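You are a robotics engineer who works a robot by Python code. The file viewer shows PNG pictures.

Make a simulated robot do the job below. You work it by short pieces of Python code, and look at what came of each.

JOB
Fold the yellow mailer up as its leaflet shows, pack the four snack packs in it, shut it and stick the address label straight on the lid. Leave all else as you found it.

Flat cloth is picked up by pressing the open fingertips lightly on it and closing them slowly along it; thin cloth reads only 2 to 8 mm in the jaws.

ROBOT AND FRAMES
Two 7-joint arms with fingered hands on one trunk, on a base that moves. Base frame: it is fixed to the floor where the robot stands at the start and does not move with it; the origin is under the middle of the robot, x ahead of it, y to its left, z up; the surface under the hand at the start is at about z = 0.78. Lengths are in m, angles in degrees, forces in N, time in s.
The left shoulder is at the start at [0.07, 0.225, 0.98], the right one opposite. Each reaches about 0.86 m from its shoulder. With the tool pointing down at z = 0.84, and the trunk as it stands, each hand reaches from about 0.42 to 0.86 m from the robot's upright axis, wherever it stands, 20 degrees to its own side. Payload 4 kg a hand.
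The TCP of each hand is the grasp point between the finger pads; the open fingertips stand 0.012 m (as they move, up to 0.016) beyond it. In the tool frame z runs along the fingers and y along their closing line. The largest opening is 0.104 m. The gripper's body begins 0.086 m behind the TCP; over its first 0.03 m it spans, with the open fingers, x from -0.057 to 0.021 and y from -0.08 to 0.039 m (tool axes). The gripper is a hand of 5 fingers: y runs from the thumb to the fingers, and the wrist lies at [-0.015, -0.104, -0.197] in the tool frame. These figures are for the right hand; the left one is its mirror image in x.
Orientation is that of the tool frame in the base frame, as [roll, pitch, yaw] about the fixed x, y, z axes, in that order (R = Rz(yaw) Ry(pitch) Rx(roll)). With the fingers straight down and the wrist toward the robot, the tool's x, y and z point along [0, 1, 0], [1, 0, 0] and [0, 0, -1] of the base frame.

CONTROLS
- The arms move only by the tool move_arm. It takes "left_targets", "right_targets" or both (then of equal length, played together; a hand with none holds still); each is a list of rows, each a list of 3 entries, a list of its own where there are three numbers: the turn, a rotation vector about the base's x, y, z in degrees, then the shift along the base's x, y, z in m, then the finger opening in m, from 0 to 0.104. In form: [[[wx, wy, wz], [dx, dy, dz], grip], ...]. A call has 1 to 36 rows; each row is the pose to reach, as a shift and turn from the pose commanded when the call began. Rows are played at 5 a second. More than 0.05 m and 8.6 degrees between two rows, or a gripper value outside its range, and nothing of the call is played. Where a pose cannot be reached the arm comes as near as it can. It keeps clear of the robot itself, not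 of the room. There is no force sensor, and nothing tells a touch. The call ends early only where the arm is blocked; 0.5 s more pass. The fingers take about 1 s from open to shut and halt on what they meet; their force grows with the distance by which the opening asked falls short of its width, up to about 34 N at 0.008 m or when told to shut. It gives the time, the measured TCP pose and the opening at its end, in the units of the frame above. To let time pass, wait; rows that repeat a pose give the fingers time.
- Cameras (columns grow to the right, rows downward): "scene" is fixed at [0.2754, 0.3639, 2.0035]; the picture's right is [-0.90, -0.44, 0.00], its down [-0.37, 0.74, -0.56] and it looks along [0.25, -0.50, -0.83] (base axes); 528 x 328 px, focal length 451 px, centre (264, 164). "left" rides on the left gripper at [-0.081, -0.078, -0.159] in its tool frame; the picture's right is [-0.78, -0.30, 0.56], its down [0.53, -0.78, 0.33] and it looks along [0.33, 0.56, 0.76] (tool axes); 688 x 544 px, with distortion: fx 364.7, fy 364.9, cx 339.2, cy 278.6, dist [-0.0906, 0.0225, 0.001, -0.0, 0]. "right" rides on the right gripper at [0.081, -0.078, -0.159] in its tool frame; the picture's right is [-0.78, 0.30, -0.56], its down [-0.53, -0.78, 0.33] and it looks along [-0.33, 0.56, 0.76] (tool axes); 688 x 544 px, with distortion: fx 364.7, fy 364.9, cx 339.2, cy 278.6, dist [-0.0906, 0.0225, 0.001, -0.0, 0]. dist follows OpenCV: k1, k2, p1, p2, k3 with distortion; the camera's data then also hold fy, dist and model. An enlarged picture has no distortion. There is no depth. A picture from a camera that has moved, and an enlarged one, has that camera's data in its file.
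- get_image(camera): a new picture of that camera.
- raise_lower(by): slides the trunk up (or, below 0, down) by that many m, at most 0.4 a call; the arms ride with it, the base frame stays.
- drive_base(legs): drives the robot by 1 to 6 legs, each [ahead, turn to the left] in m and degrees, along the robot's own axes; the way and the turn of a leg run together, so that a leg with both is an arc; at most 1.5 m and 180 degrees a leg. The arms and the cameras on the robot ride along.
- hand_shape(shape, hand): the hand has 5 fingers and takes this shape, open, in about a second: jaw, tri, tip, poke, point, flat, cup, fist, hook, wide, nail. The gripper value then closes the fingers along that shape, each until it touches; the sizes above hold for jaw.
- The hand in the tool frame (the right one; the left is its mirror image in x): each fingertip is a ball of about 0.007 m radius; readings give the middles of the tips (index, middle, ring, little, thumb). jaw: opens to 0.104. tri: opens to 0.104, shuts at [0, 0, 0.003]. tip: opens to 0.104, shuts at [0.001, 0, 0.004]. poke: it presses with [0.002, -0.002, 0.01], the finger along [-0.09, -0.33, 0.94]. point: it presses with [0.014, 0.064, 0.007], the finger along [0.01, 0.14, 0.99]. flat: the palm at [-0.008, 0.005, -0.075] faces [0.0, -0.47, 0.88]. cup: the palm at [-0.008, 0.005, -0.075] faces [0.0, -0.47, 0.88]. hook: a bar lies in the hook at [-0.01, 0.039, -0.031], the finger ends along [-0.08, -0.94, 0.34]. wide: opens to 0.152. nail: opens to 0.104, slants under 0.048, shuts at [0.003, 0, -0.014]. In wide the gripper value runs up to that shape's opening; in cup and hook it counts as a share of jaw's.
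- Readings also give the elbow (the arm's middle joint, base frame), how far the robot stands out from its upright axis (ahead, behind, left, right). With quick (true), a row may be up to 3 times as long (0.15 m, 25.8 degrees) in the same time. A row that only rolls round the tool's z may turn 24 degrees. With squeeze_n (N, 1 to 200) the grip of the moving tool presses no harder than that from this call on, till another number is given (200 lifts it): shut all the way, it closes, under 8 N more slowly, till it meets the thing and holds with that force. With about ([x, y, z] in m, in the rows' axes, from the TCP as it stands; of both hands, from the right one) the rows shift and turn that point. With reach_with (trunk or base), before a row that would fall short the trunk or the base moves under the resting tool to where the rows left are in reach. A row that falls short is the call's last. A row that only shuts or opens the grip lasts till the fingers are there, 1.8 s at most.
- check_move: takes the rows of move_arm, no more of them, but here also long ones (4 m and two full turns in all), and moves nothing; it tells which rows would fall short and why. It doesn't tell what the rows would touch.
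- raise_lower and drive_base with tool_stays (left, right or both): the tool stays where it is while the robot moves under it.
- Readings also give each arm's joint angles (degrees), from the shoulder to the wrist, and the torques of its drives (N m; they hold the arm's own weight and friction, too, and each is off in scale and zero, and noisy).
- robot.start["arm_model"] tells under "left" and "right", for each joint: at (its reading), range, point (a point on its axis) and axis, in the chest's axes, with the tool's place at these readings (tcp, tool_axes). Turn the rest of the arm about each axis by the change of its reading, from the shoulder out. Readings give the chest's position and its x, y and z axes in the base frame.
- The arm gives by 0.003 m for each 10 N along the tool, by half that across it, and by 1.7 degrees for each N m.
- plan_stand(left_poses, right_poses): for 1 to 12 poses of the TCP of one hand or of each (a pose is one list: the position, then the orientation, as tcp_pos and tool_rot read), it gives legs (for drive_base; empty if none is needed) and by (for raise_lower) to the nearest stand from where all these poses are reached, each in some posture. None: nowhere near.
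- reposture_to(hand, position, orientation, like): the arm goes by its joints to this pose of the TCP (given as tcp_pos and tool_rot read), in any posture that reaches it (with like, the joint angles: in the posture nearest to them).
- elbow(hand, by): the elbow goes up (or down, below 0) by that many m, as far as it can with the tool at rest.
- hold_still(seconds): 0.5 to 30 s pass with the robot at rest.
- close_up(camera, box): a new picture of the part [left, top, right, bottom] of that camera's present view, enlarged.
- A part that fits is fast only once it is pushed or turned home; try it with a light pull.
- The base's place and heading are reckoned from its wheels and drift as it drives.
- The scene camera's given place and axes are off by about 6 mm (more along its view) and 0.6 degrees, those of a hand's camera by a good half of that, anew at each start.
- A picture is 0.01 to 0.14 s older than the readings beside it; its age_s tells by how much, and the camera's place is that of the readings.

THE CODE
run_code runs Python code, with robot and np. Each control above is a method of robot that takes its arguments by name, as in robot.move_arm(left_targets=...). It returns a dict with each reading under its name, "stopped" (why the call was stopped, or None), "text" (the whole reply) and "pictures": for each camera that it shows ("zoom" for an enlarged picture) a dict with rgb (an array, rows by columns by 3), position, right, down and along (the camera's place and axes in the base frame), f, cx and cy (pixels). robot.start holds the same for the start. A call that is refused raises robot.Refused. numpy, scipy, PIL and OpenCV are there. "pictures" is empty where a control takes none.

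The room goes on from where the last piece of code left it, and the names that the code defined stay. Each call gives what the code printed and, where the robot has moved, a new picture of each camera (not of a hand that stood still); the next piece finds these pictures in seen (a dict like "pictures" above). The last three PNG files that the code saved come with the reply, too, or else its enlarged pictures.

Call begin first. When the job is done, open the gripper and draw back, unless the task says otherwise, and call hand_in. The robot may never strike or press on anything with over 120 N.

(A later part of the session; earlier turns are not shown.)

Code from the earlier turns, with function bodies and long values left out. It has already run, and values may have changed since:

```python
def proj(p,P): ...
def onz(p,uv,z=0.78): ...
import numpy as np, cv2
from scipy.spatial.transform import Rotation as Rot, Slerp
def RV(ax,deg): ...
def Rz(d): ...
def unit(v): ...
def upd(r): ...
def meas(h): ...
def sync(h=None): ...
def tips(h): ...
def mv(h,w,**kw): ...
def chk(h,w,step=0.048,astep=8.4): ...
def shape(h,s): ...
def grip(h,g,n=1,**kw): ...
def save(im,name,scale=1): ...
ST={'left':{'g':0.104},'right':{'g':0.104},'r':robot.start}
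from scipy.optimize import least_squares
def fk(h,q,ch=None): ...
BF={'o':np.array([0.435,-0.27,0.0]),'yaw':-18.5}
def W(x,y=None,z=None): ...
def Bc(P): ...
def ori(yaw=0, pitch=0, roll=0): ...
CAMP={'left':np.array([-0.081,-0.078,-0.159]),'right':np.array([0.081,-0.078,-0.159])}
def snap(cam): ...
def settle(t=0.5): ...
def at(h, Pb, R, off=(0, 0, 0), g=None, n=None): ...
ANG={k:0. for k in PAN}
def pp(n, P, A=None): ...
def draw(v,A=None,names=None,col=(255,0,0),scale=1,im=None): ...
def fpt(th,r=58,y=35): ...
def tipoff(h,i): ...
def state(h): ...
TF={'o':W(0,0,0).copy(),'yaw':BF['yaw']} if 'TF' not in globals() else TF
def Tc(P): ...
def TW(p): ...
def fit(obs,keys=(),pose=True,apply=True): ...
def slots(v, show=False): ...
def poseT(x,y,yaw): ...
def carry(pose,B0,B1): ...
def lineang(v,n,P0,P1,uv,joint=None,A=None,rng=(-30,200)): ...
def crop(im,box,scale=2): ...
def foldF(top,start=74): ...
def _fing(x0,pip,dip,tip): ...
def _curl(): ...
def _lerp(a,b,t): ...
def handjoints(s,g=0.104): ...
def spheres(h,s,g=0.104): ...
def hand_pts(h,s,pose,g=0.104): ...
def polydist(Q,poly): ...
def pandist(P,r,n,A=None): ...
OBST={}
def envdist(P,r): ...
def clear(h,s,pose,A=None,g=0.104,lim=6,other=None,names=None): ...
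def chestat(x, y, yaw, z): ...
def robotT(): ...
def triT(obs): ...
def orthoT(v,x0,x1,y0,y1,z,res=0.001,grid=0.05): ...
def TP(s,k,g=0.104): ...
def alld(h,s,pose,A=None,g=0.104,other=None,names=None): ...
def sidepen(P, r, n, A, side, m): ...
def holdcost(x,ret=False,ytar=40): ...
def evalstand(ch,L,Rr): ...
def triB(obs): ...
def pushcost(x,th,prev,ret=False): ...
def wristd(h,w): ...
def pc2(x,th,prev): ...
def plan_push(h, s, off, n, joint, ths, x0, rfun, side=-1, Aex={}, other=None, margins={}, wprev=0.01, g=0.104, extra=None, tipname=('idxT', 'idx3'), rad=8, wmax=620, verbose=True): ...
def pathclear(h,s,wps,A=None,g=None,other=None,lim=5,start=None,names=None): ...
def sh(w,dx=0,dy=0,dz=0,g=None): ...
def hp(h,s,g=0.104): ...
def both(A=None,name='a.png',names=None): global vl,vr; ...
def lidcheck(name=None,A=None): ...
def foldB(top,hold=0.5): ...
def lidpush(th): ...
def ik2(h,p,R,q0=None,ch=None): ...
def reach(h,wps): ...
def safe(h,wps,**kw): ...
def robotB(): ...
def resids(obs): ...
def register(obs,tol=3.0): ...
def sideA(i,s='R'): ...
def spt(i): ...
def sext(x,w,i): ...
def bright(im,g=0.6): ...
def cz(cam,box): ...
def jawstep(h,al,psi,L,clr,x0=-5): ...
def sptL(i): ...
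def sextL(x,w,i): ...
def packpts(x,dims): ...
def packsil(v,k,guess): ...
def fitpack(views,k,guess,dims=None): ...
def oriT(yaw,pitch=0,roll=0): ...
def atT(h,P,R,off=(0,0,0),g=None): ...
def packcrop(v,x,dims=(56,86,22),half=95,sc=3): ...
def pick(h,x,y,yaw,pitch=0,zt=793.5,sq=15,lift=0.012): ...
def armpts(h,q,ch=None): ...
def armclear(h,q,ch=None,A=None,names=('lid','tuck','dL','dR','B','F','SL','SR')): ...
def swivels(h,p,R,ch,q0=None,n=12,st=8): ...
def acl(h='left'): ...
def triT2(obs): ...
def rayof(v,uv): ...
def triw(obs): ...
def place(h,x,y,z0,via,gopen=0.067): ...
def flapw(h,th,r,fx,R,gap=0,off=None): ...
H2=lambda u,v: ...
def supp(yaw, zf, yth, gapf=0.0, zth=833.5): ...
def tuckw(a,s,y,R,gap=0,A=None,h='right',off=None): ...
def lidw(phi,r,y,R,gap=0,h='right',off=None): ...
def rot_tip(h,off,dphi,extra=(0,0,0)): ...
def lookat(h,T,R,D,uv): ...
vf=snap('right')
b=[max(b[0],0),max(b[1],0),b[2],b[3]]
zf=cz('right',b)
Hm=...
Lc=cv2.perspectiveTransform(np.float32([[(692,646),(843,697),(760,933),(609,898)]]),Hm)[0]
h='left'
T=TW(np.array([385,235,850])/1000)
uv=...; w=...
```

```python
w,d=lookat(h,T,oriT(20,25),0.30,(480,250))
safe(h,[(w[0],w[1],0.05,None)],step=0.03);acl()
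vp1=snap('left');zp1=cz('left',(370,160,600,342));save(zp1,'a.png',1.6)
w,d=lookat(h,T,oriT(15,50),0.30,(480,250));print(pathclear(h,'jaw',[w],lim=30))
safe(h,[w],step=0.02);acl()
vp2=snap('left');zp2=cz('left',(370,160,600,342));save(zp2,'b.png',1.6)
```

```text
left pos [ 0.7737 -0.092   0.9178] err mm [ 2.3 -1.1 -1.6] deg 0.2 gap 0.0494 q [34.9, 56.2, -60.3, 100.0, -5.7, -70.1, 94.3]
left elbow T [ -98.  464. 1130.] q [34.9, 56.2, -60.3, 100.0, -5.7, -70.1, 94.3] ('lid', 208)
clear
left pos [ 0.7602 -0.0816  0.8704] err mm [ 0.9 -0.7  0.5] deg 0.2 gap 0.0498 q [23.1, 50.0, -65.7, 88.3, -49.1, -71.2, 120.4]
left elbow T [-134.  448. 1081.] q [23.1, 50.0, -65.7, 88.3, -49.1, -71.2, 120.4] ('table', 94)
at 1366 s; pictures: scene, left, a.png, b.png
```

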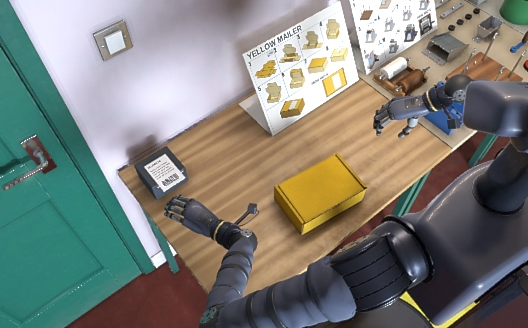

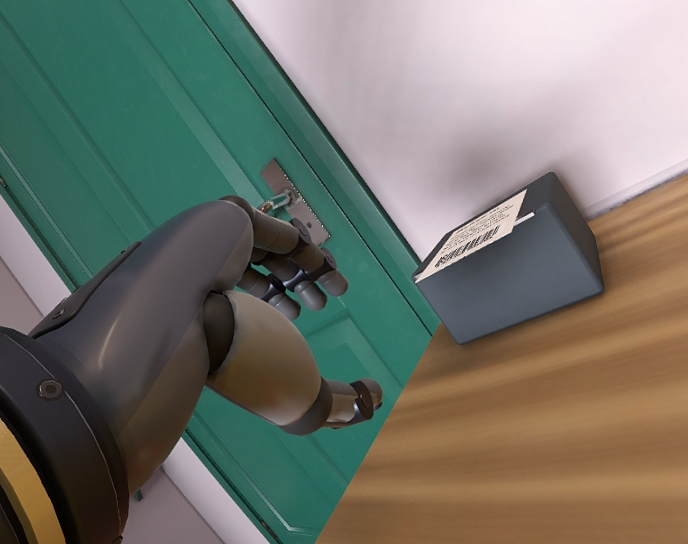

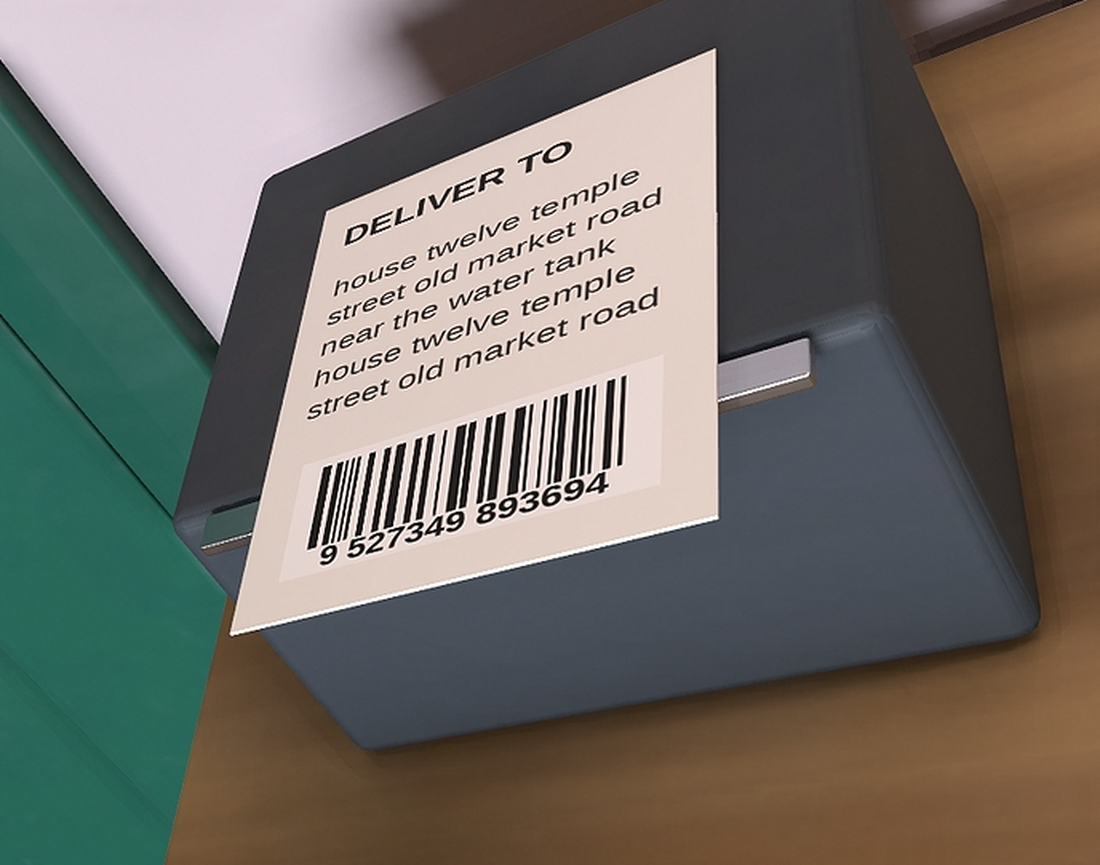

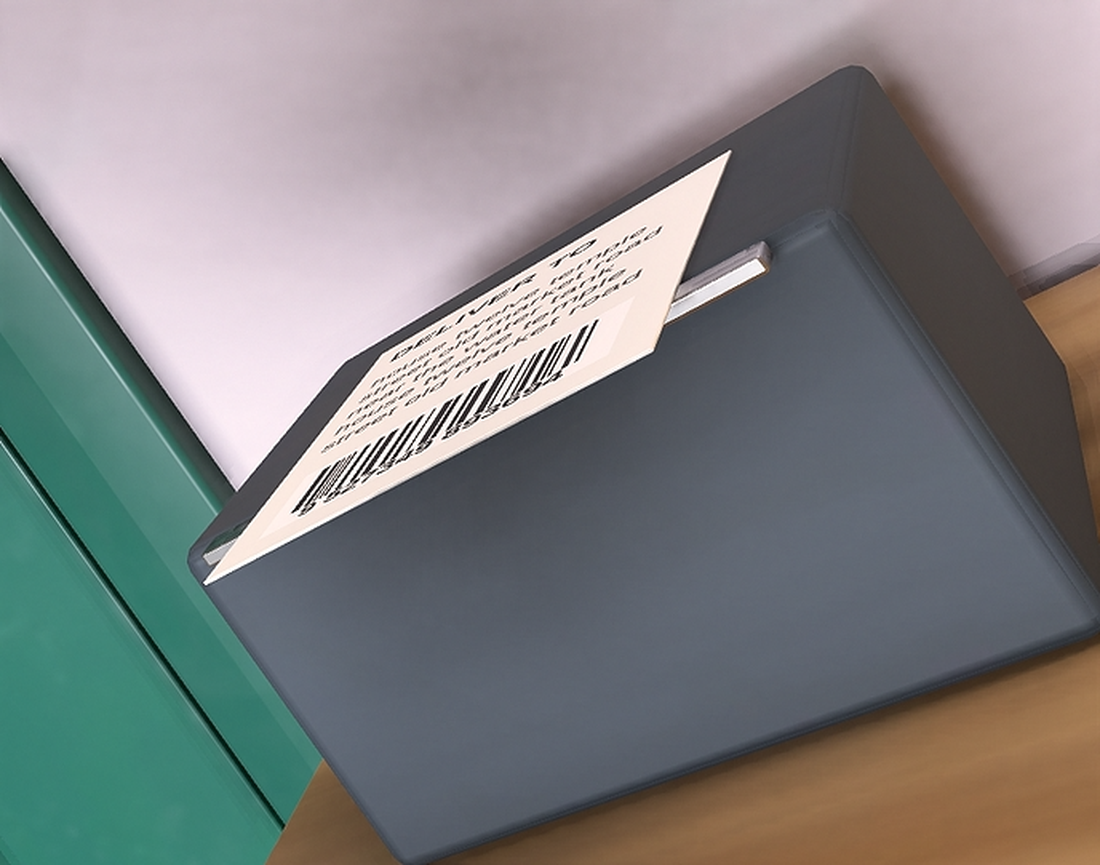

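```python
S16=lambda u,v:((u+0.5)/1.6-0.5,(v+0.5)/1.6-0.5)
PT={}
for nm,(a,b) in {'FL':((230,634),(204,582)),'FR':((718,517),(654,350)),'BR':((716,49),(731,151)),'BL':((327,211),(385,351)),'barR':((810,377),(766,262)),'barL':((201,549),(205,558)),'prFRtop':((880,315),(832,218)),'prFLtop':((178,523),(192,560))}.items():
    P,e=triw([(zp1,S16(*a)),(zp2,S16(*b))]);PT[nm]=Tc(P)*1000;print(nm,np.round(PT[nm],1),e)
for nm,a in {'botFL':(370,750),'botFR':(1038,632),'botBR':(978,215)}.items(): print(nm,np.round(Tc(onz(zp1,S16(*a),0.7813))*1000,1))
print(np.linalg.norm(PT['FL']-PT['FR']),np.linalg.norm(PT['BL']-PT['BR']),np.linalg.norm(PT['FL']-PT['BL']),np.linalg.norm(PT['FR']-PT['BR']))
d=(PT['BL']+PT['BR']-PT['FL']-PT['FR']);print(np.degrees(np.arctan2(d[1],d[0])))
```

```text
FL [337.5 275.2 856.1] [0.7, 0.7]
FR [329.7 200.4 855.4] [1.0, 1.0]
BR [441.3 188.2 856. ] [0.0, 0.0]
BL [448.8 262.2 856.7] [1.2, 1.1]
barR [352.8 186.3 853.5] [1.8, 1.8]
barL [363.1 284.3 854.3] [1.0, 1.1]
prFRtop [361.5 176.9 852.5] [0.8, 0.8]
prFLtop [374.4 291.6 852.9] [0.3, 0.3]
botFL [373.5 291.1 781.3]
botFR [361.  176.7 781.3]
botBR [467.4 164.3 781.3]
75.19737573426133 74.35774799972215 112.04040659801025 112.34475840042244
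-6.4225368055658105
at 1366 s; pictures: none, as the robot has not moved
```

```python
LO=(PT['FL']+PT['FR'])/2;LO[2]=855.8;LY=-6.3
def LT(s,t,dz=0): return LO+Rz(LY)@np.array([s,t,dz])
OBST['label']=(LT(56,0),Rz(LY),np.array([56.,37.5,0.3]))
OBST['printer']=(LT(33+54,0,-37.8),Rz(LY),np.array([54.,58.,37.]))
OBST['bar']=(LT(29,0,-2.8),Rz(LY),np.array([5.,49.,1.5]))
ANG.update(lid=92.5,tuck=88,dL=88,dR=88)
r=upd(robot.raise_lower(by=-0.12,tool_stays='both'));print(r['stopped']);settle();sync();print(robotT());acl();acl('right')
h='left'
for p in (62,66,69):
    R=oriT(LY,p);w=atT(h,LT(12,-8,2),R,g=0.03);w0=atT(h,LT(-45,-8,6),R,g=0.03)
    print(p,reach(h,[w0,w]),clear(h,'jaw',w,g=0.03,lim=25),'|',clear(h,'jaw',w,g=0.0,lim=8))
    q,e,m=ik2(h,w[0],w[1],q0=ST['r']['left_joint angles']);print(np.round(q),armclear(h,q))
print(chk(h,[w0,w])[:200])
z=cz('left',(410,180,540,283));save(z,'a.png',1.8)
```

```text
None
(array([-410.,   32.]), -14.5, 1.1666)
left elbow T [-127.  493. 1019.] q [28.5, 61.6, -62.0, 109.4, -36.1, -75.3, 106.8] ('table', 94)
right elbow T [-402. -517. 1082.] q [31.7, 71.8, -26.2, 128.6, 89.7, -58.3, -10.2] ('table', 301)
62 ['43', '41'] label:th3=11 bar:idxT=14 printer:idxT=15 | label:th3=-5 bar:idxT=2
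[ 32.  50. -59.  81. -69. -47. 132.] ('table', 32)
66 ['39', '35'] table:wrist=12 label:thT=12 bar:idxT=15 printer:midT=16 | label:th3=-5 bar:idxT=3
[ 32.  49. -61.  78. -75. -50. 137.] ('table', 16)
69 ['36', '31'] table:wrist=0 label:thT=12 bar:idxT=15 printer:idxT=17 | label:th3=-4 table:wrist=0 bar:midT=3
[ 32.  48. -62.  76. -79. -53. 141.] ('table', 5)
every row is in reach
left fingertips at the last pose, as now bent (base frame): [[0.845, -0.178, 0.885], [0.852, -0.163, 0.886], [0.856, -0.147, 0.889], [0.853, -0.128, 0.895], [0.826, -0.163, 0.826
at 1369 s; pictures: scene, a.png
```

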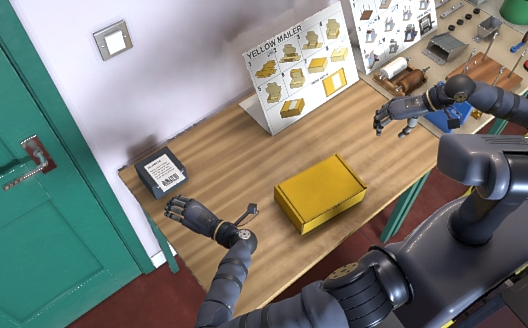

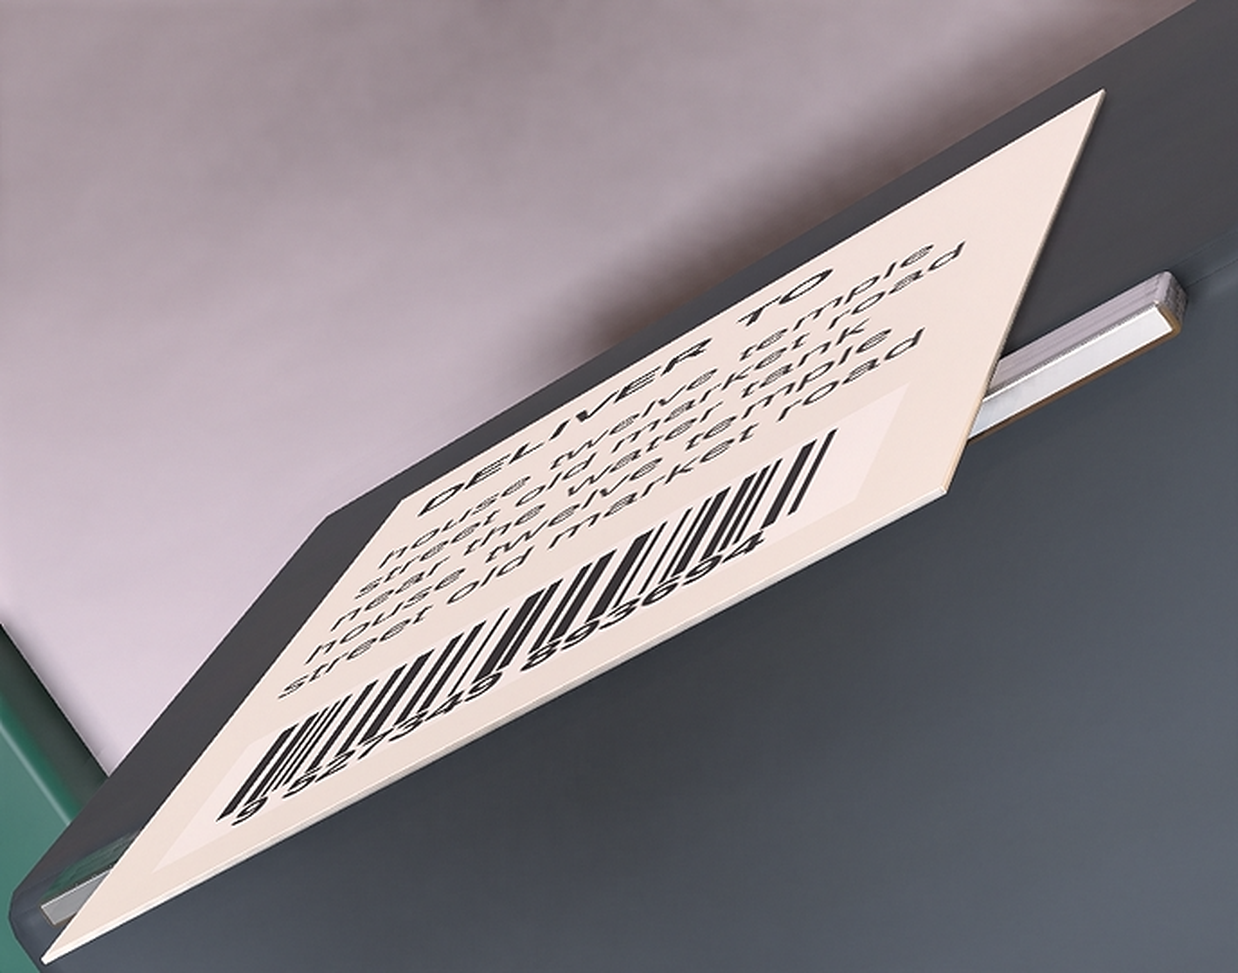

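```python
h='left';Rg=oriT(LY,65)
w0=atT(h,LT(-45,-6,10),Rg,g=0.03);w1=atT(h,LT(-15,-6,4),Rg,g=0.03)
print(pathclear(h,'jaw',[w0,w1],lim=15,g=0.03))
safe(h,[w0,w1],step=0.012,astep=4);settle();acl()
def Lc_(P): return (Tc(P)*1000-LO)@Rz(LY)
print(np.round(Lc_(meas(h)[0]),1),np.round(Lc_(tips(h)),1).tolist())
def drawlab(v,pts=None):
    im=np.ascontiguousarray(v['rgb']).copy();P=TW(np.array([LT(0,37.5),LT(0,-37.5),LT(112,-37.5),LT(112,37.5)])/1000) if pts is None else pts
    for a,b in zip(P,np.roll(P,-1,0)):
        uv=proj(v,np.linspace(a,b,10));uv=uv[~np.isnan(uv).any(1)]
        if len(uv)>1: cv2.polylines(im,[np.round(uv*16).astype(np.int32)],False,(255,0,0),1,cv2.LINE_AA,4)
    return im
z=cz('left',(250,200,480,382));save(np.hstack([z['rgb'],drawlab(z)]),'a.png')
```

```text
clear
left pos [ 0.8091 -0.1544  0.8601] err mm [-1.8 -1.2  0.3] deg 0.4 gap 0.0294 q [32.0, 53.5, -65.1, 85.2, -70.8, -54.4, 134.4]
left elbow T [-106.  458.  991.] q [32.0, 53.5, -65.1, 85.2, -70.8, -54.4, 134.4] ('table', 24)
[-16.2  -7.7   4.2] [[-3.1, -12.9, 22.1], [-3.1, 3.4, 22.3], [-7.7, 20.0, 23.9], [-16.6, 35.2, 31.5], [-23.3, -7.7, -18.2]]
at 1373 s; pictures: scene, left, a.png
```

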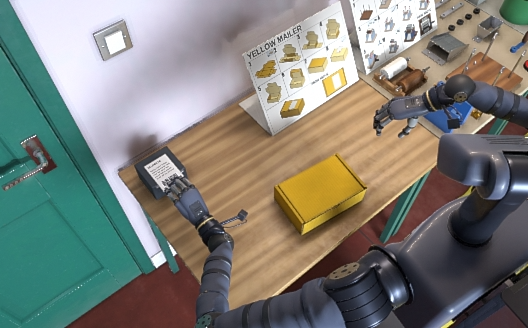

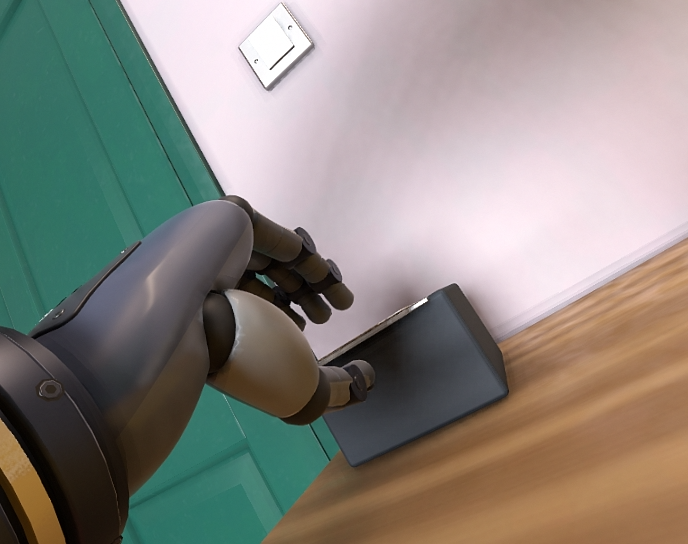

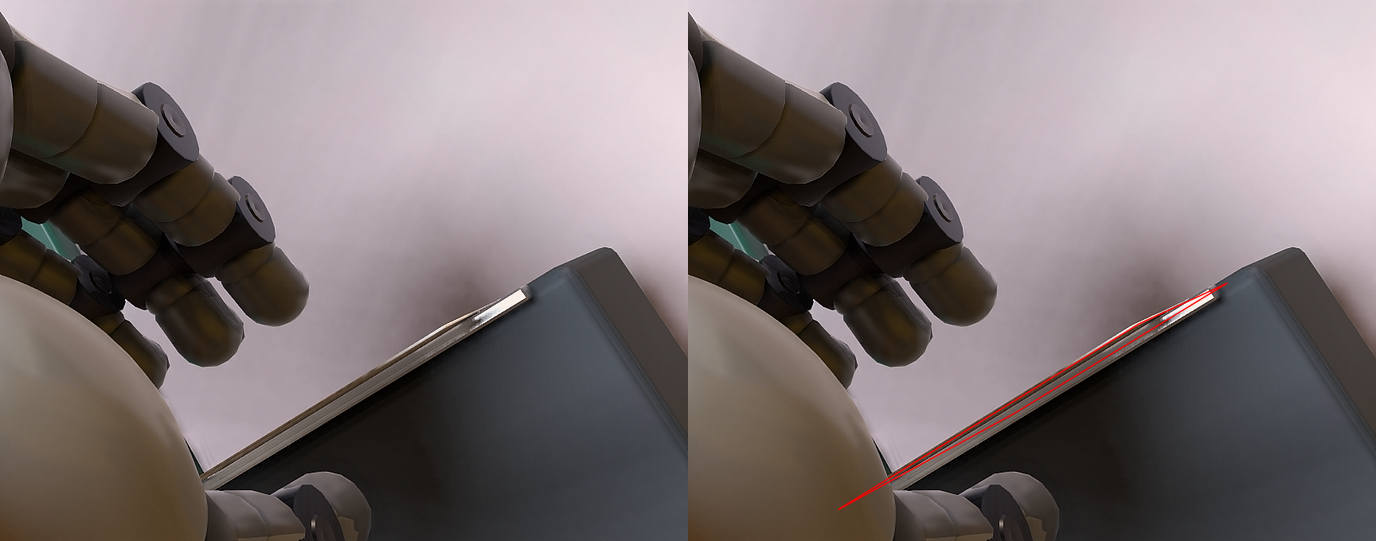

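```python
w2=atT(h,LT(14,-5,4),Rg,g=0.024)
mv(h,w2,step=0.006,verbose=False);settle();print(np.round(Lc_(meas(h)[0]),1),np.round(Lc_(tips(h)),1).tolist())
grip(h,0.010,squeeze_n=8,verbose=False);settle();print(ST['r']['left_finger_gap'],np.round(Lc_(tips(h)),1).tolist())
z1=cz('left',(250,200,480,382))
mv(h,[atT(h,LT(14,-5,6),Rg,g=0.0)],verbose=False);settle(1);print(ST['r']['left_finger_gap'],np.round(Lc_(tips(h)),1).tolist())
z2=cz('left',(250,200,480,382));save(np.hstack([z1['rgb'],z2['rgb']]),'a.png')
z=cz('scene',(120,130,220,210));save(z,'b.png',1.5)
```

```text
[13.2 -5.4  4.8] [[25.1, -11.7, 19.5], [24.8, 6.0, 20.3], [21.7, 22.6, 23.1], [11.0, 36.7, 28.8], [7.4, -5.9, -14.3]]
0.0097 [[22.5, -11.3, 14.1], [21.6, 6.1, 12.9], [19.1, 21.8, 15.0], [8.6, 37.5, 22.5], [10.6, -5.2, -8.8]]
0.0 [[20.0, -10.9, 10.5], [20.1, 6.0, 9.6], [15.6, 22.4, 8.8], [3.7, 37.9, 14.9], [13.9, -5.3, -0.5]]
at 1378 s; pictures: scene, left, a.png, b.png
```

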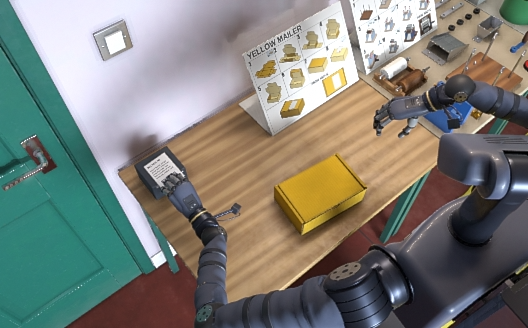

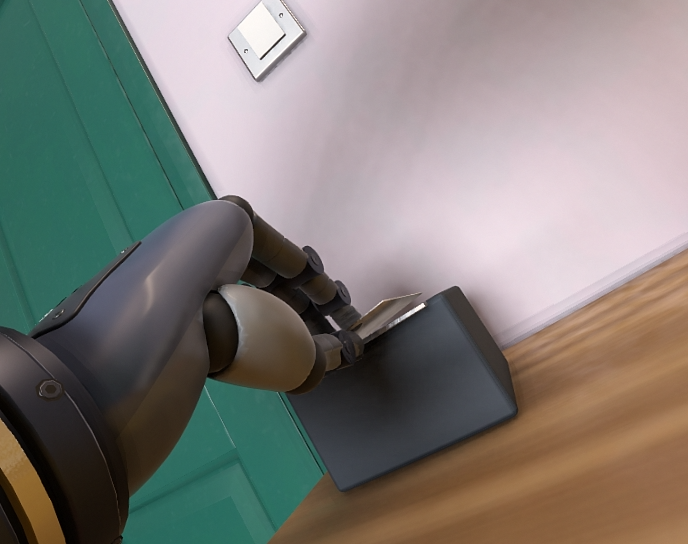

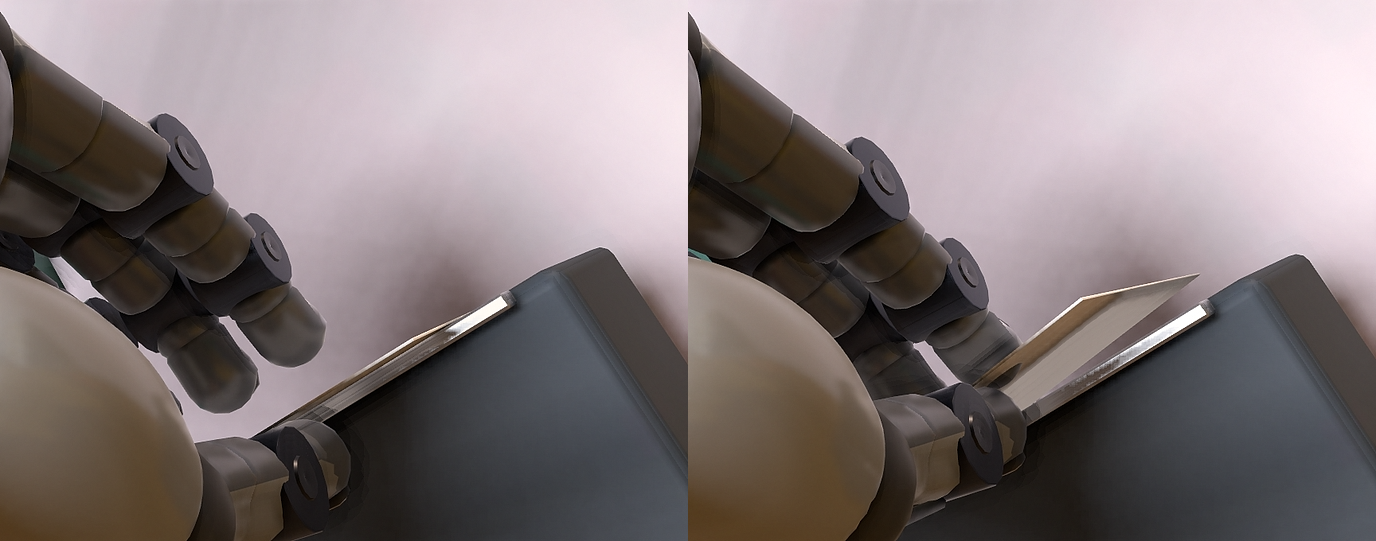

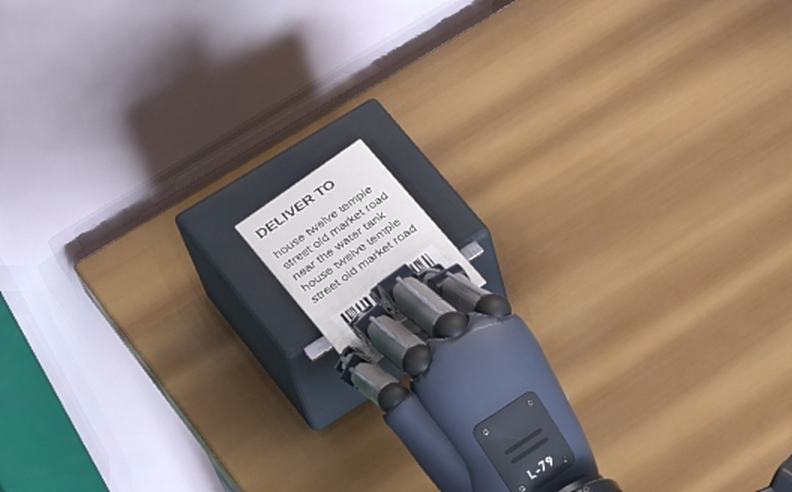

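```python
mv(h,[atT(h,LT(15,-5,20),oriT(LY,68)),atT(h,LT(15,-5,40),oriT(LY,72)),atT(h,LT(10,-5,60),oriT(LY,75))],step=0.005,astep=2,verbose=False);settle(1)
print(ST['r']['left_finger_gap'],ST['r']['left_fingertips'])
z2=cz('left',(250,200,480,382));save(z2,'a.png',1.5)
z=cz('scene',(120,130,220,210));save(z,'b.png',1.5)
```

```text
0.0 [[-0.0055, 0.0066, 0.004], [0.0114, 0.0047, 0.0043], [0.0281, 0.0009, 0.0009], [0.0434, 0.0037, -0.0122], [0.0, -0.0051, 0.0024]]
at 1382 s; pictures: scene, left, a.png, b.png
```

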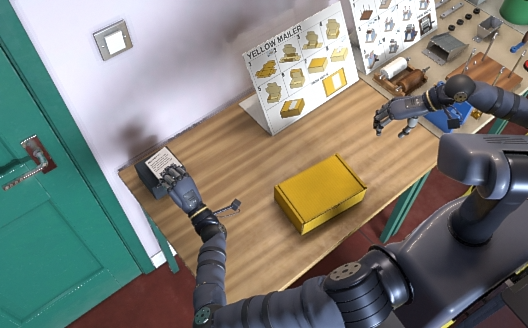

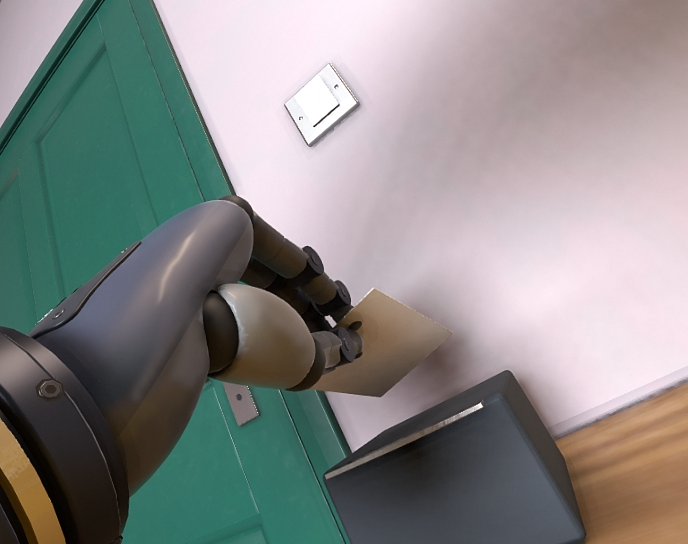

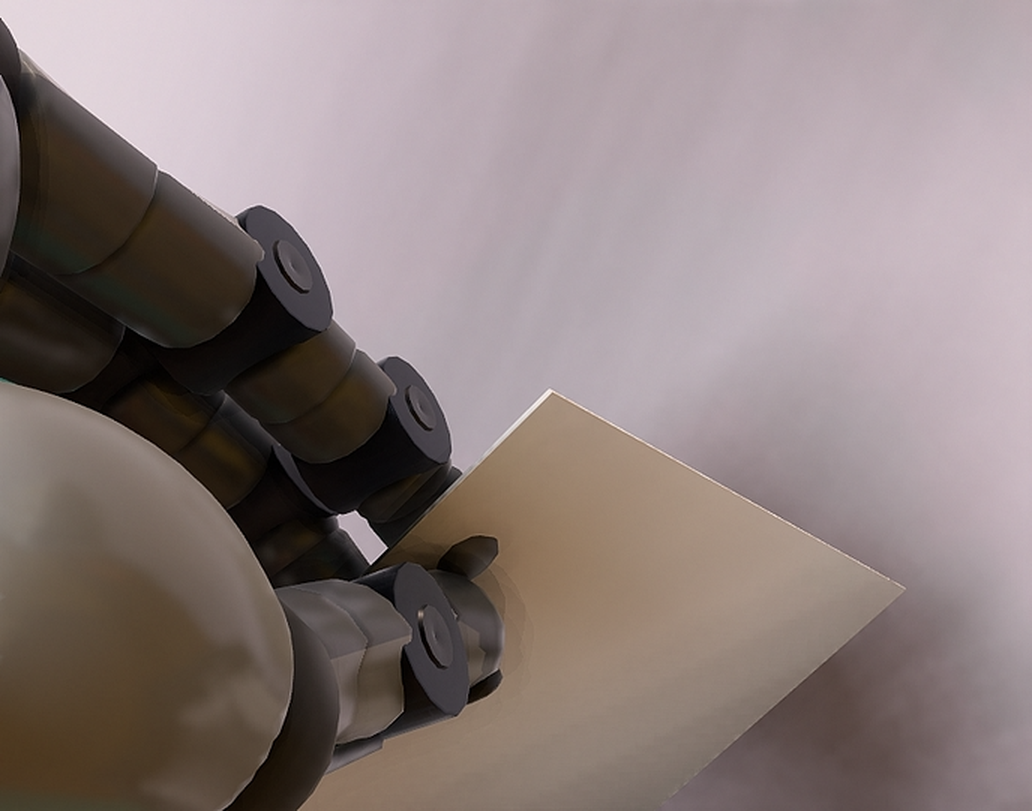

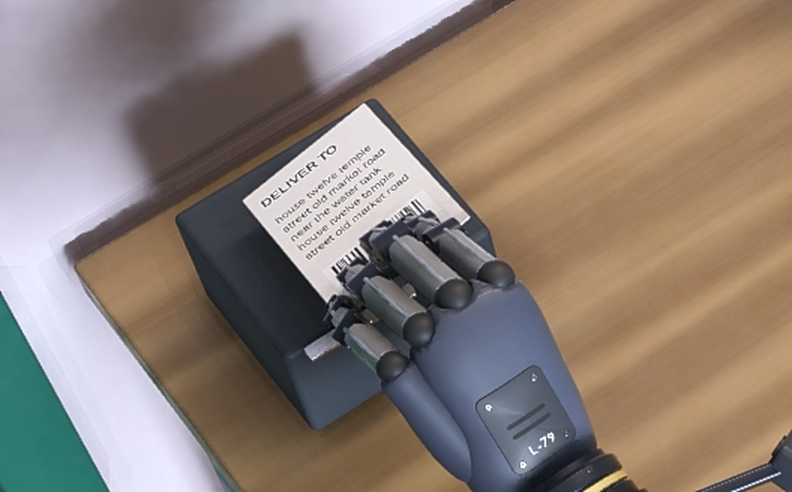

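```python
LD=np.array([112.2,74.8])
LCN={'FL':np.array([0,LD[1]/2,0]),'FR':np.array([0,-LD[1]/2,0]),'BR':np.array([LD[0],-LD[1]/2,0]),'BL':np.array([LD[0],LD[1]/2,0])}
LH={'R':np.array([[0,0,1],[1,0,0],[0,1,0.]]).T,'t':np.array([5.,0,-14])}   # label frame in the left tool frame
print(np.linalg.det(LH['R']))
def labpts(pose,LHx=None):
    L=LHx or LH;return {k:pose[0]+pose[1]@(L['R']@v+L['t'])/1000 for k,v in LCN.items()}
def fitlab(obs,apply=True):
    def mk(x): return {'R':Rot.from_rotvec(x[3:]).as_matrix()@LH['R'],'t':LH['t']+x[:3]}
    def f(x): return np.concatenate([(proj(v,labpts(pose,mk(x))[k])-np.array(uv))*w for v,pose,k,uv,w in obs])
    s=least_squares(f,np.zeros(6),x_scale=[1,1,1,.01,.01,.01],loss='soft_l1');L=mk(s.x)
    print('t',np.round(L['t'],1),'rot',np.round(np.degrees(Rot.from_matrix(L['R']@np.array([[0,0,1],[1,0,0],[0,1,0.]])).as_rotvec()),1),'res',np.round(np.hypot(*s.fun.reshape(-1,2).T),1))
    if apply: LH.update(L)
    return L
vl=snap('left');ps=meas('left');S15=lambda u,v:((u+0.5)/1.5-0.5,(v+0.5)/1.5-0.5)
obs=[(z2,ps,'FR',S15(550,390),0.6),(z2,ps,'BR',S15(906,588),0.6),(vl,ps,'BL',(381,397),1),(z,ps,'BL',S15(243,199),0.3),(z,ps,'BR',S15(365,102),0.3),(z,ps,'FR',S15(470,220),0.3)]
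fitlab(obs)
print({k:np.round(Lc_(v),1) for k,v in labpts(ps).items()})
```

```text
1.0
t [ 6.7 -0.9 -7.7] rot [  0.4  -2.7 -11.9] res [0.1 0.6 0.7 0.9 0.6 1. ]
{'FL': array([ 0.4, 36.6, 53.1]), 'FR': array([  1.5, -36.5,  68.8]), 'BR': array([109.7, -41.1,  39.5]), 'BL': array([108.6,  32. ,  23.8])}
at 1382 s; pictures: scene
```

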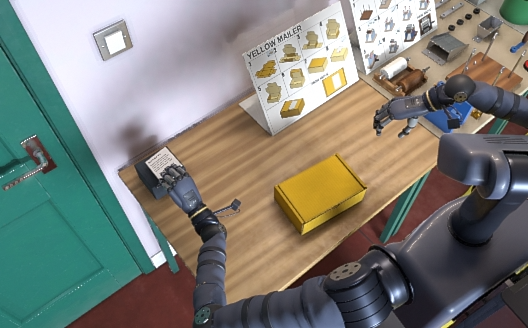

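```python
def labpose(x,y,zfar,tilt,yaw=0):
    # tool pose that puts the label's far-edge middle at box (x,y,zfar), sloping down away from the hand by tilt
    Rl=Rz(BF['yaw']+yaw)@RV([0,1,0],tilt);R=Rl@LH['R'].T
    far=LH['R']@np.array([LD[0],0,0])+LH['t']
    return (W(np.array([x,y,zfar])/1000)-R@far/1000,R,None,None)
OBST.pop('label',None)
for tilt in (10,12,14,16):
    w=labpose(56,-20,856,tilt);print(tilt,np.round(Bc(w[0])*1000),reach('left',[w]),clear('left','jaw',w,g=0.0,lim=15),'|',clear('left','jaw',w,g=0.008,lim=8))
wf=labpose(56,-20,856,14)
path=[(ST['left']['p']+Rz(TF['yaw'])@np.array([-0.05,0,0.02]),None,None,None),labpose(170,290,910,14,5),labpose(70,230,900,14,0),labpose(60,90,895,14,0),labpose(56,-20,885,14,0)]
path[0]=(path[0][0],ST['left']['R'],None,None)
print(pathclear('left','jaw',path,g=0.0,lim=30),reach('left',path));print(chk('left',path+[wf])[:300])
q,e,m=ik2('left',wf[0],wf[1],q0=ST['r']['left_joint angles']);print(np.round(q),np.round(Bc(fk('left',q)[2])*1000))
```

```text
10 [-47. -26. 874.] ['36'] F:th2=-3 lid:th2=2 tuck:th2=2 | F:th2=-7 lid:th2=-2 tuck:th2=-2
12 [-46. -26. 877.] ['37'] F:th2=1 lid:th2=6 tuck:th2=6 | F:th2=-3 lid:th2=2 tuck:th2=2
14 [-45. -26. 881.] ['38'] F:th2=5 lid:th2=10 tuck:th2=10 | F:th2=2 lid:th2=6 tuck:th2=6
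16 [-44. -26. 884.] ['36'] F:th2=10 lid:th2=15 tuck:th2=15 | F:th2=6
clear ['40', '27', '17', '21', '33']
every row is in reach
left fingertips at the last pose, as now bent (base frame): [[0.387, -0.347, 0.885], [0.396, -0.332, 0.887], [0.402, -0.315, 0.888], [0.4, -0.298, 0.897], [0.389, -0.338, 0.875]]
[  10.   18.  -81.  106. -100.  -77.   83.] [[-376.  149. 1168.]
 [-375.  219. 1168.]
 [-358.  251. 1076.]
 [-313.  306.  856.]
 [-294.  209.  834.]
 [-262.    1.  830.]
 [-211.   -4.  852.]]
at 1382 s; pictures: scene
```

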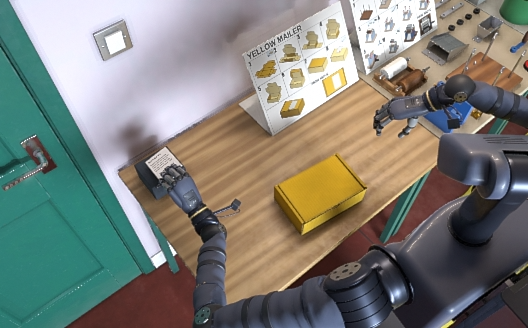

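```python
for w in path:
    if not safe('left',[w],step=0.015,astep=3,verbose=False): break
    c=acl()
    if c<25: break
settle();print(ST['r']['left_fingertips'])
both(names=['F','lid','SL','SR'])
```

```text
left elbow T [-115.  476. 1015.] q [31.8, 58.9, -64.2, 95.8, -73.4, -62.2, 132.2] ('table', 64)
left elbow T [-150.  506. 1025.] q [22.1, 65.0, -70.3, 117.0, -81.7, -73.1, 113.8] ('table', 59)
left elbow T [-176.  512. 1015.] q [11.5, 65.3, -76.1, 126.8, -93.9, -80.6, 108.0] ('table', 66)
left elbow T [-176.  412.  907.] q [12.8, 39.4, -80.3, 123.1, -95.5, -78.8, 86.0] ('table', 81)
left elbow T [-191.  305.  856.] q [13.2, 19.1, -82.5, 110.9, -97.2, -78.4, 77.9] ('table', 74)
[[-0.0059, 0.0061, 0.0023], [0.01, 0.0044, 0.0029], [0.0277, 0.0003, -0.0012], [0.0434, 0.0037, -0.0122], [-0.0001, -0.0064, 0.0032]]
at 1394 s; pictures: scene, left, a.png
```

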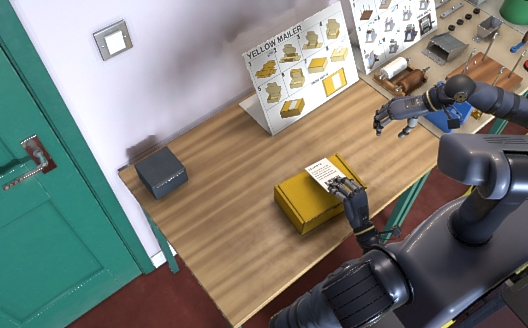

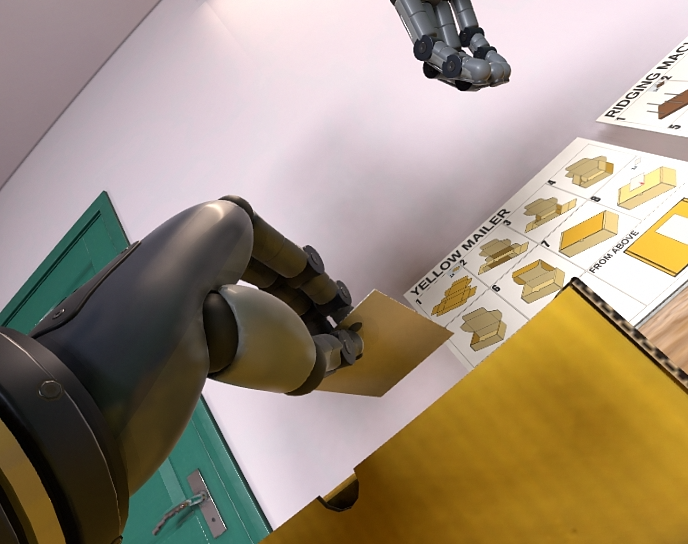

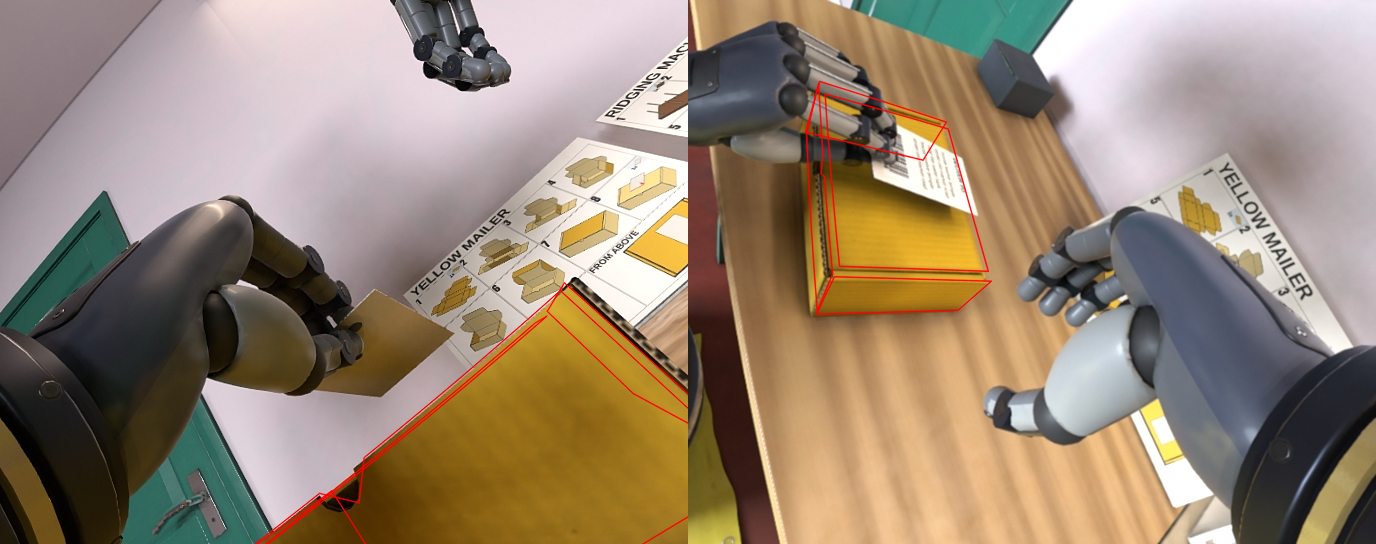

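```python
h='right';shape(h,'point');PTR2=tipoff(h,0)
oth=hp('left','jaw',0.0)
wa=at(h,(130,-30,960),ori(95,0,0),PTR2)
w=[at(h,(80,-160,1010),ori(75,8),PTR2),wa]
print(pathclear(h,'point',w,lim=30,other=oth),reach(h,w))
safe(h,w,step=0.025);acl(h)
va=snap(h);psa=meas('left')
save(np.hstack([crop(va,(0,100,400,544),2),crop(drawlab(dict(va,rgb=draw(va,None,['F','lid','SL','SR'])),np.array(list(labpts(psa).values()))),(0,100,400,544),2)]),'a.png')
```

```text
clear ['34', '29']
right pos [ 0.5124 -0.5018  0.958 ] err mm [-0.9 -0.4  0.3] deg 0.3 gap 0.0 q [67.4, 21.6, -48.4, 68.2, 88.8, -90.4, -56.7]
right elbow T [-140. -375. 1062.] q [67.4, 21.6, -48.4, 68.2, 88.8, -90.4, -56.7] ('table', 219)
at 1399 s; pictures: scene, right, a.png
```

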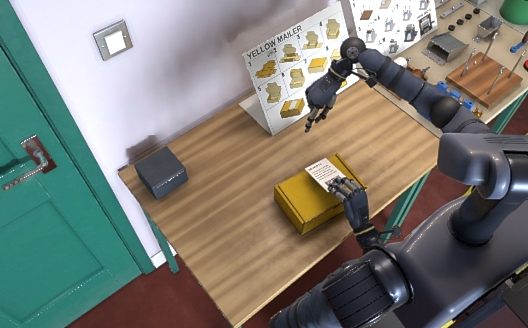

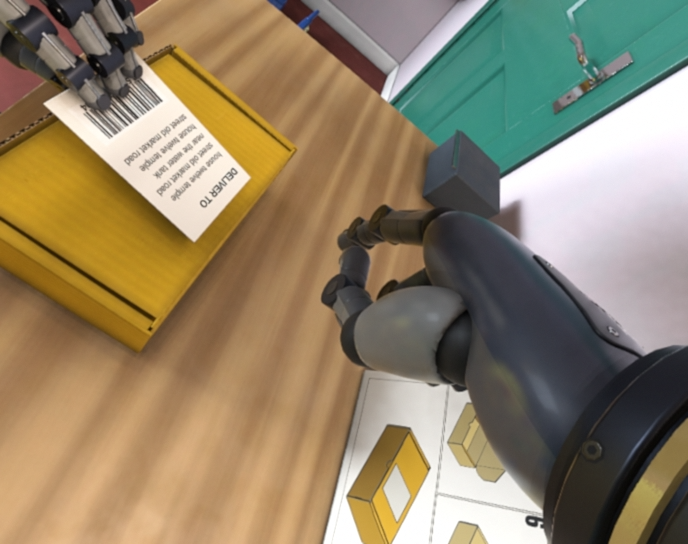

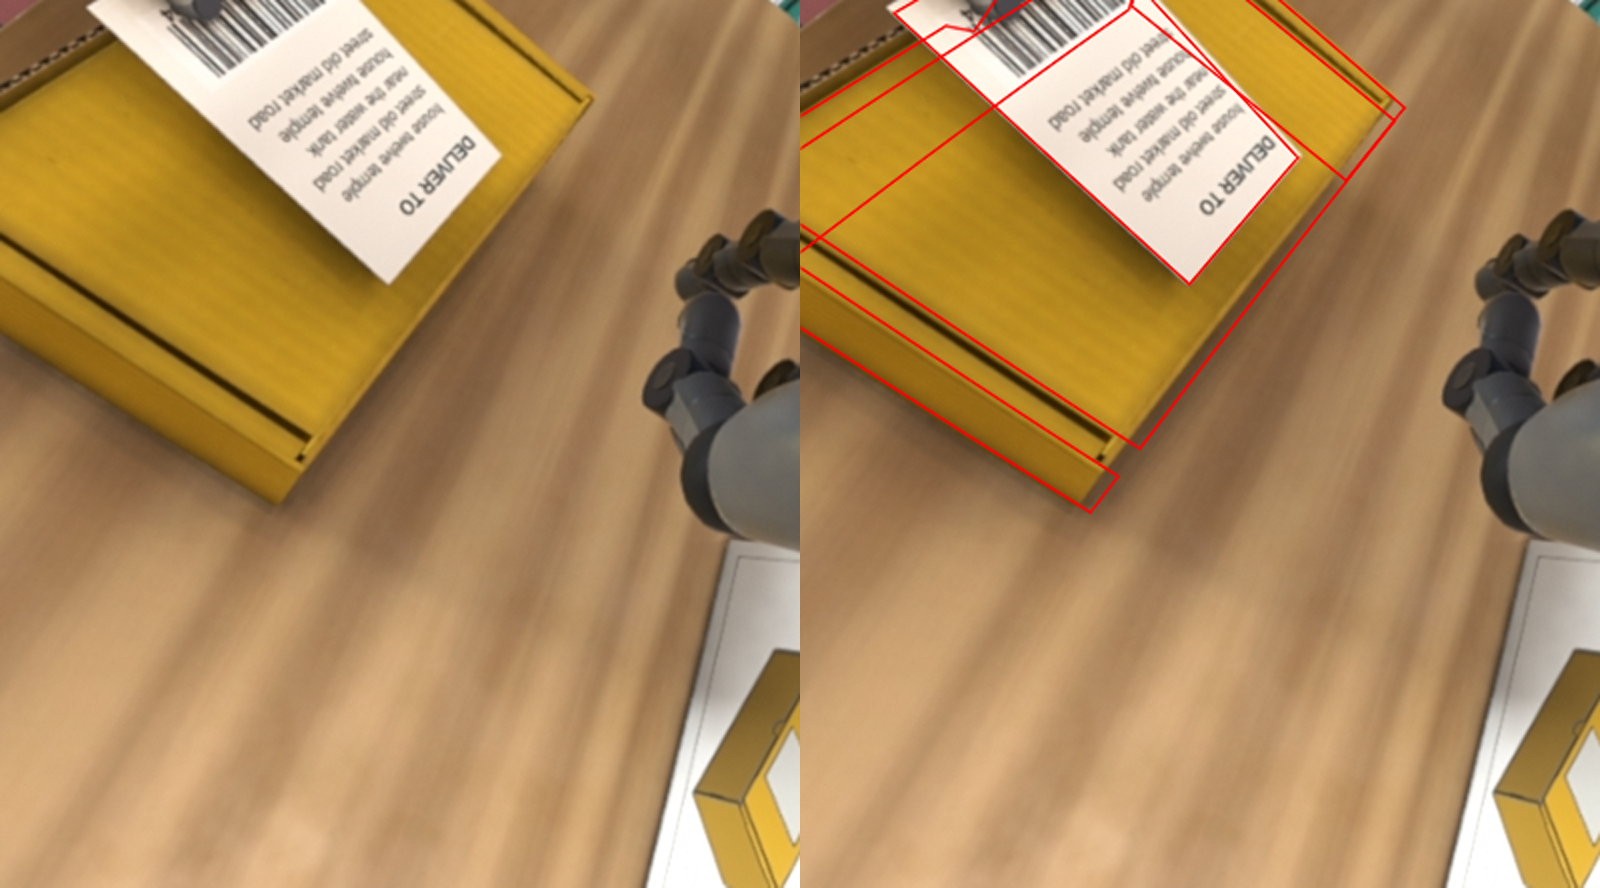

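```python
za=cz('right',(0,20,420,352))
wb_=at(h,(60,-40,1010),ori(105,-5,0),PTR2)
print(pathclear(h,'point',[wb_],lim=30,other=oth),reach(h,[wb_]))
safe(h,[wb_],step=0.02);acl(h)
vb=snap(h);psb=meas('left')
zb=cz('right',(30,60,390,345))
save(za,'a.png',1.8);save(zb,'b.png',1.8)
```

```text
clear ['21']
right pos [ 0.4613 -0.4752  1.0146] err mm [ 0.4 -1.3  1.1] deg 0.0 gap 0.0 q [70.9, 25.0, -48.8, 81.6, 93.5, -99.9, -51.9]
right elbow T [-145. -394. 1079.] q [70.9, 25.0, -48.8, 81.6, 93.5, -99.9, -51.9] ('table', 241)
at 1401 s; pictures: scene, right, a.png, b.png
```

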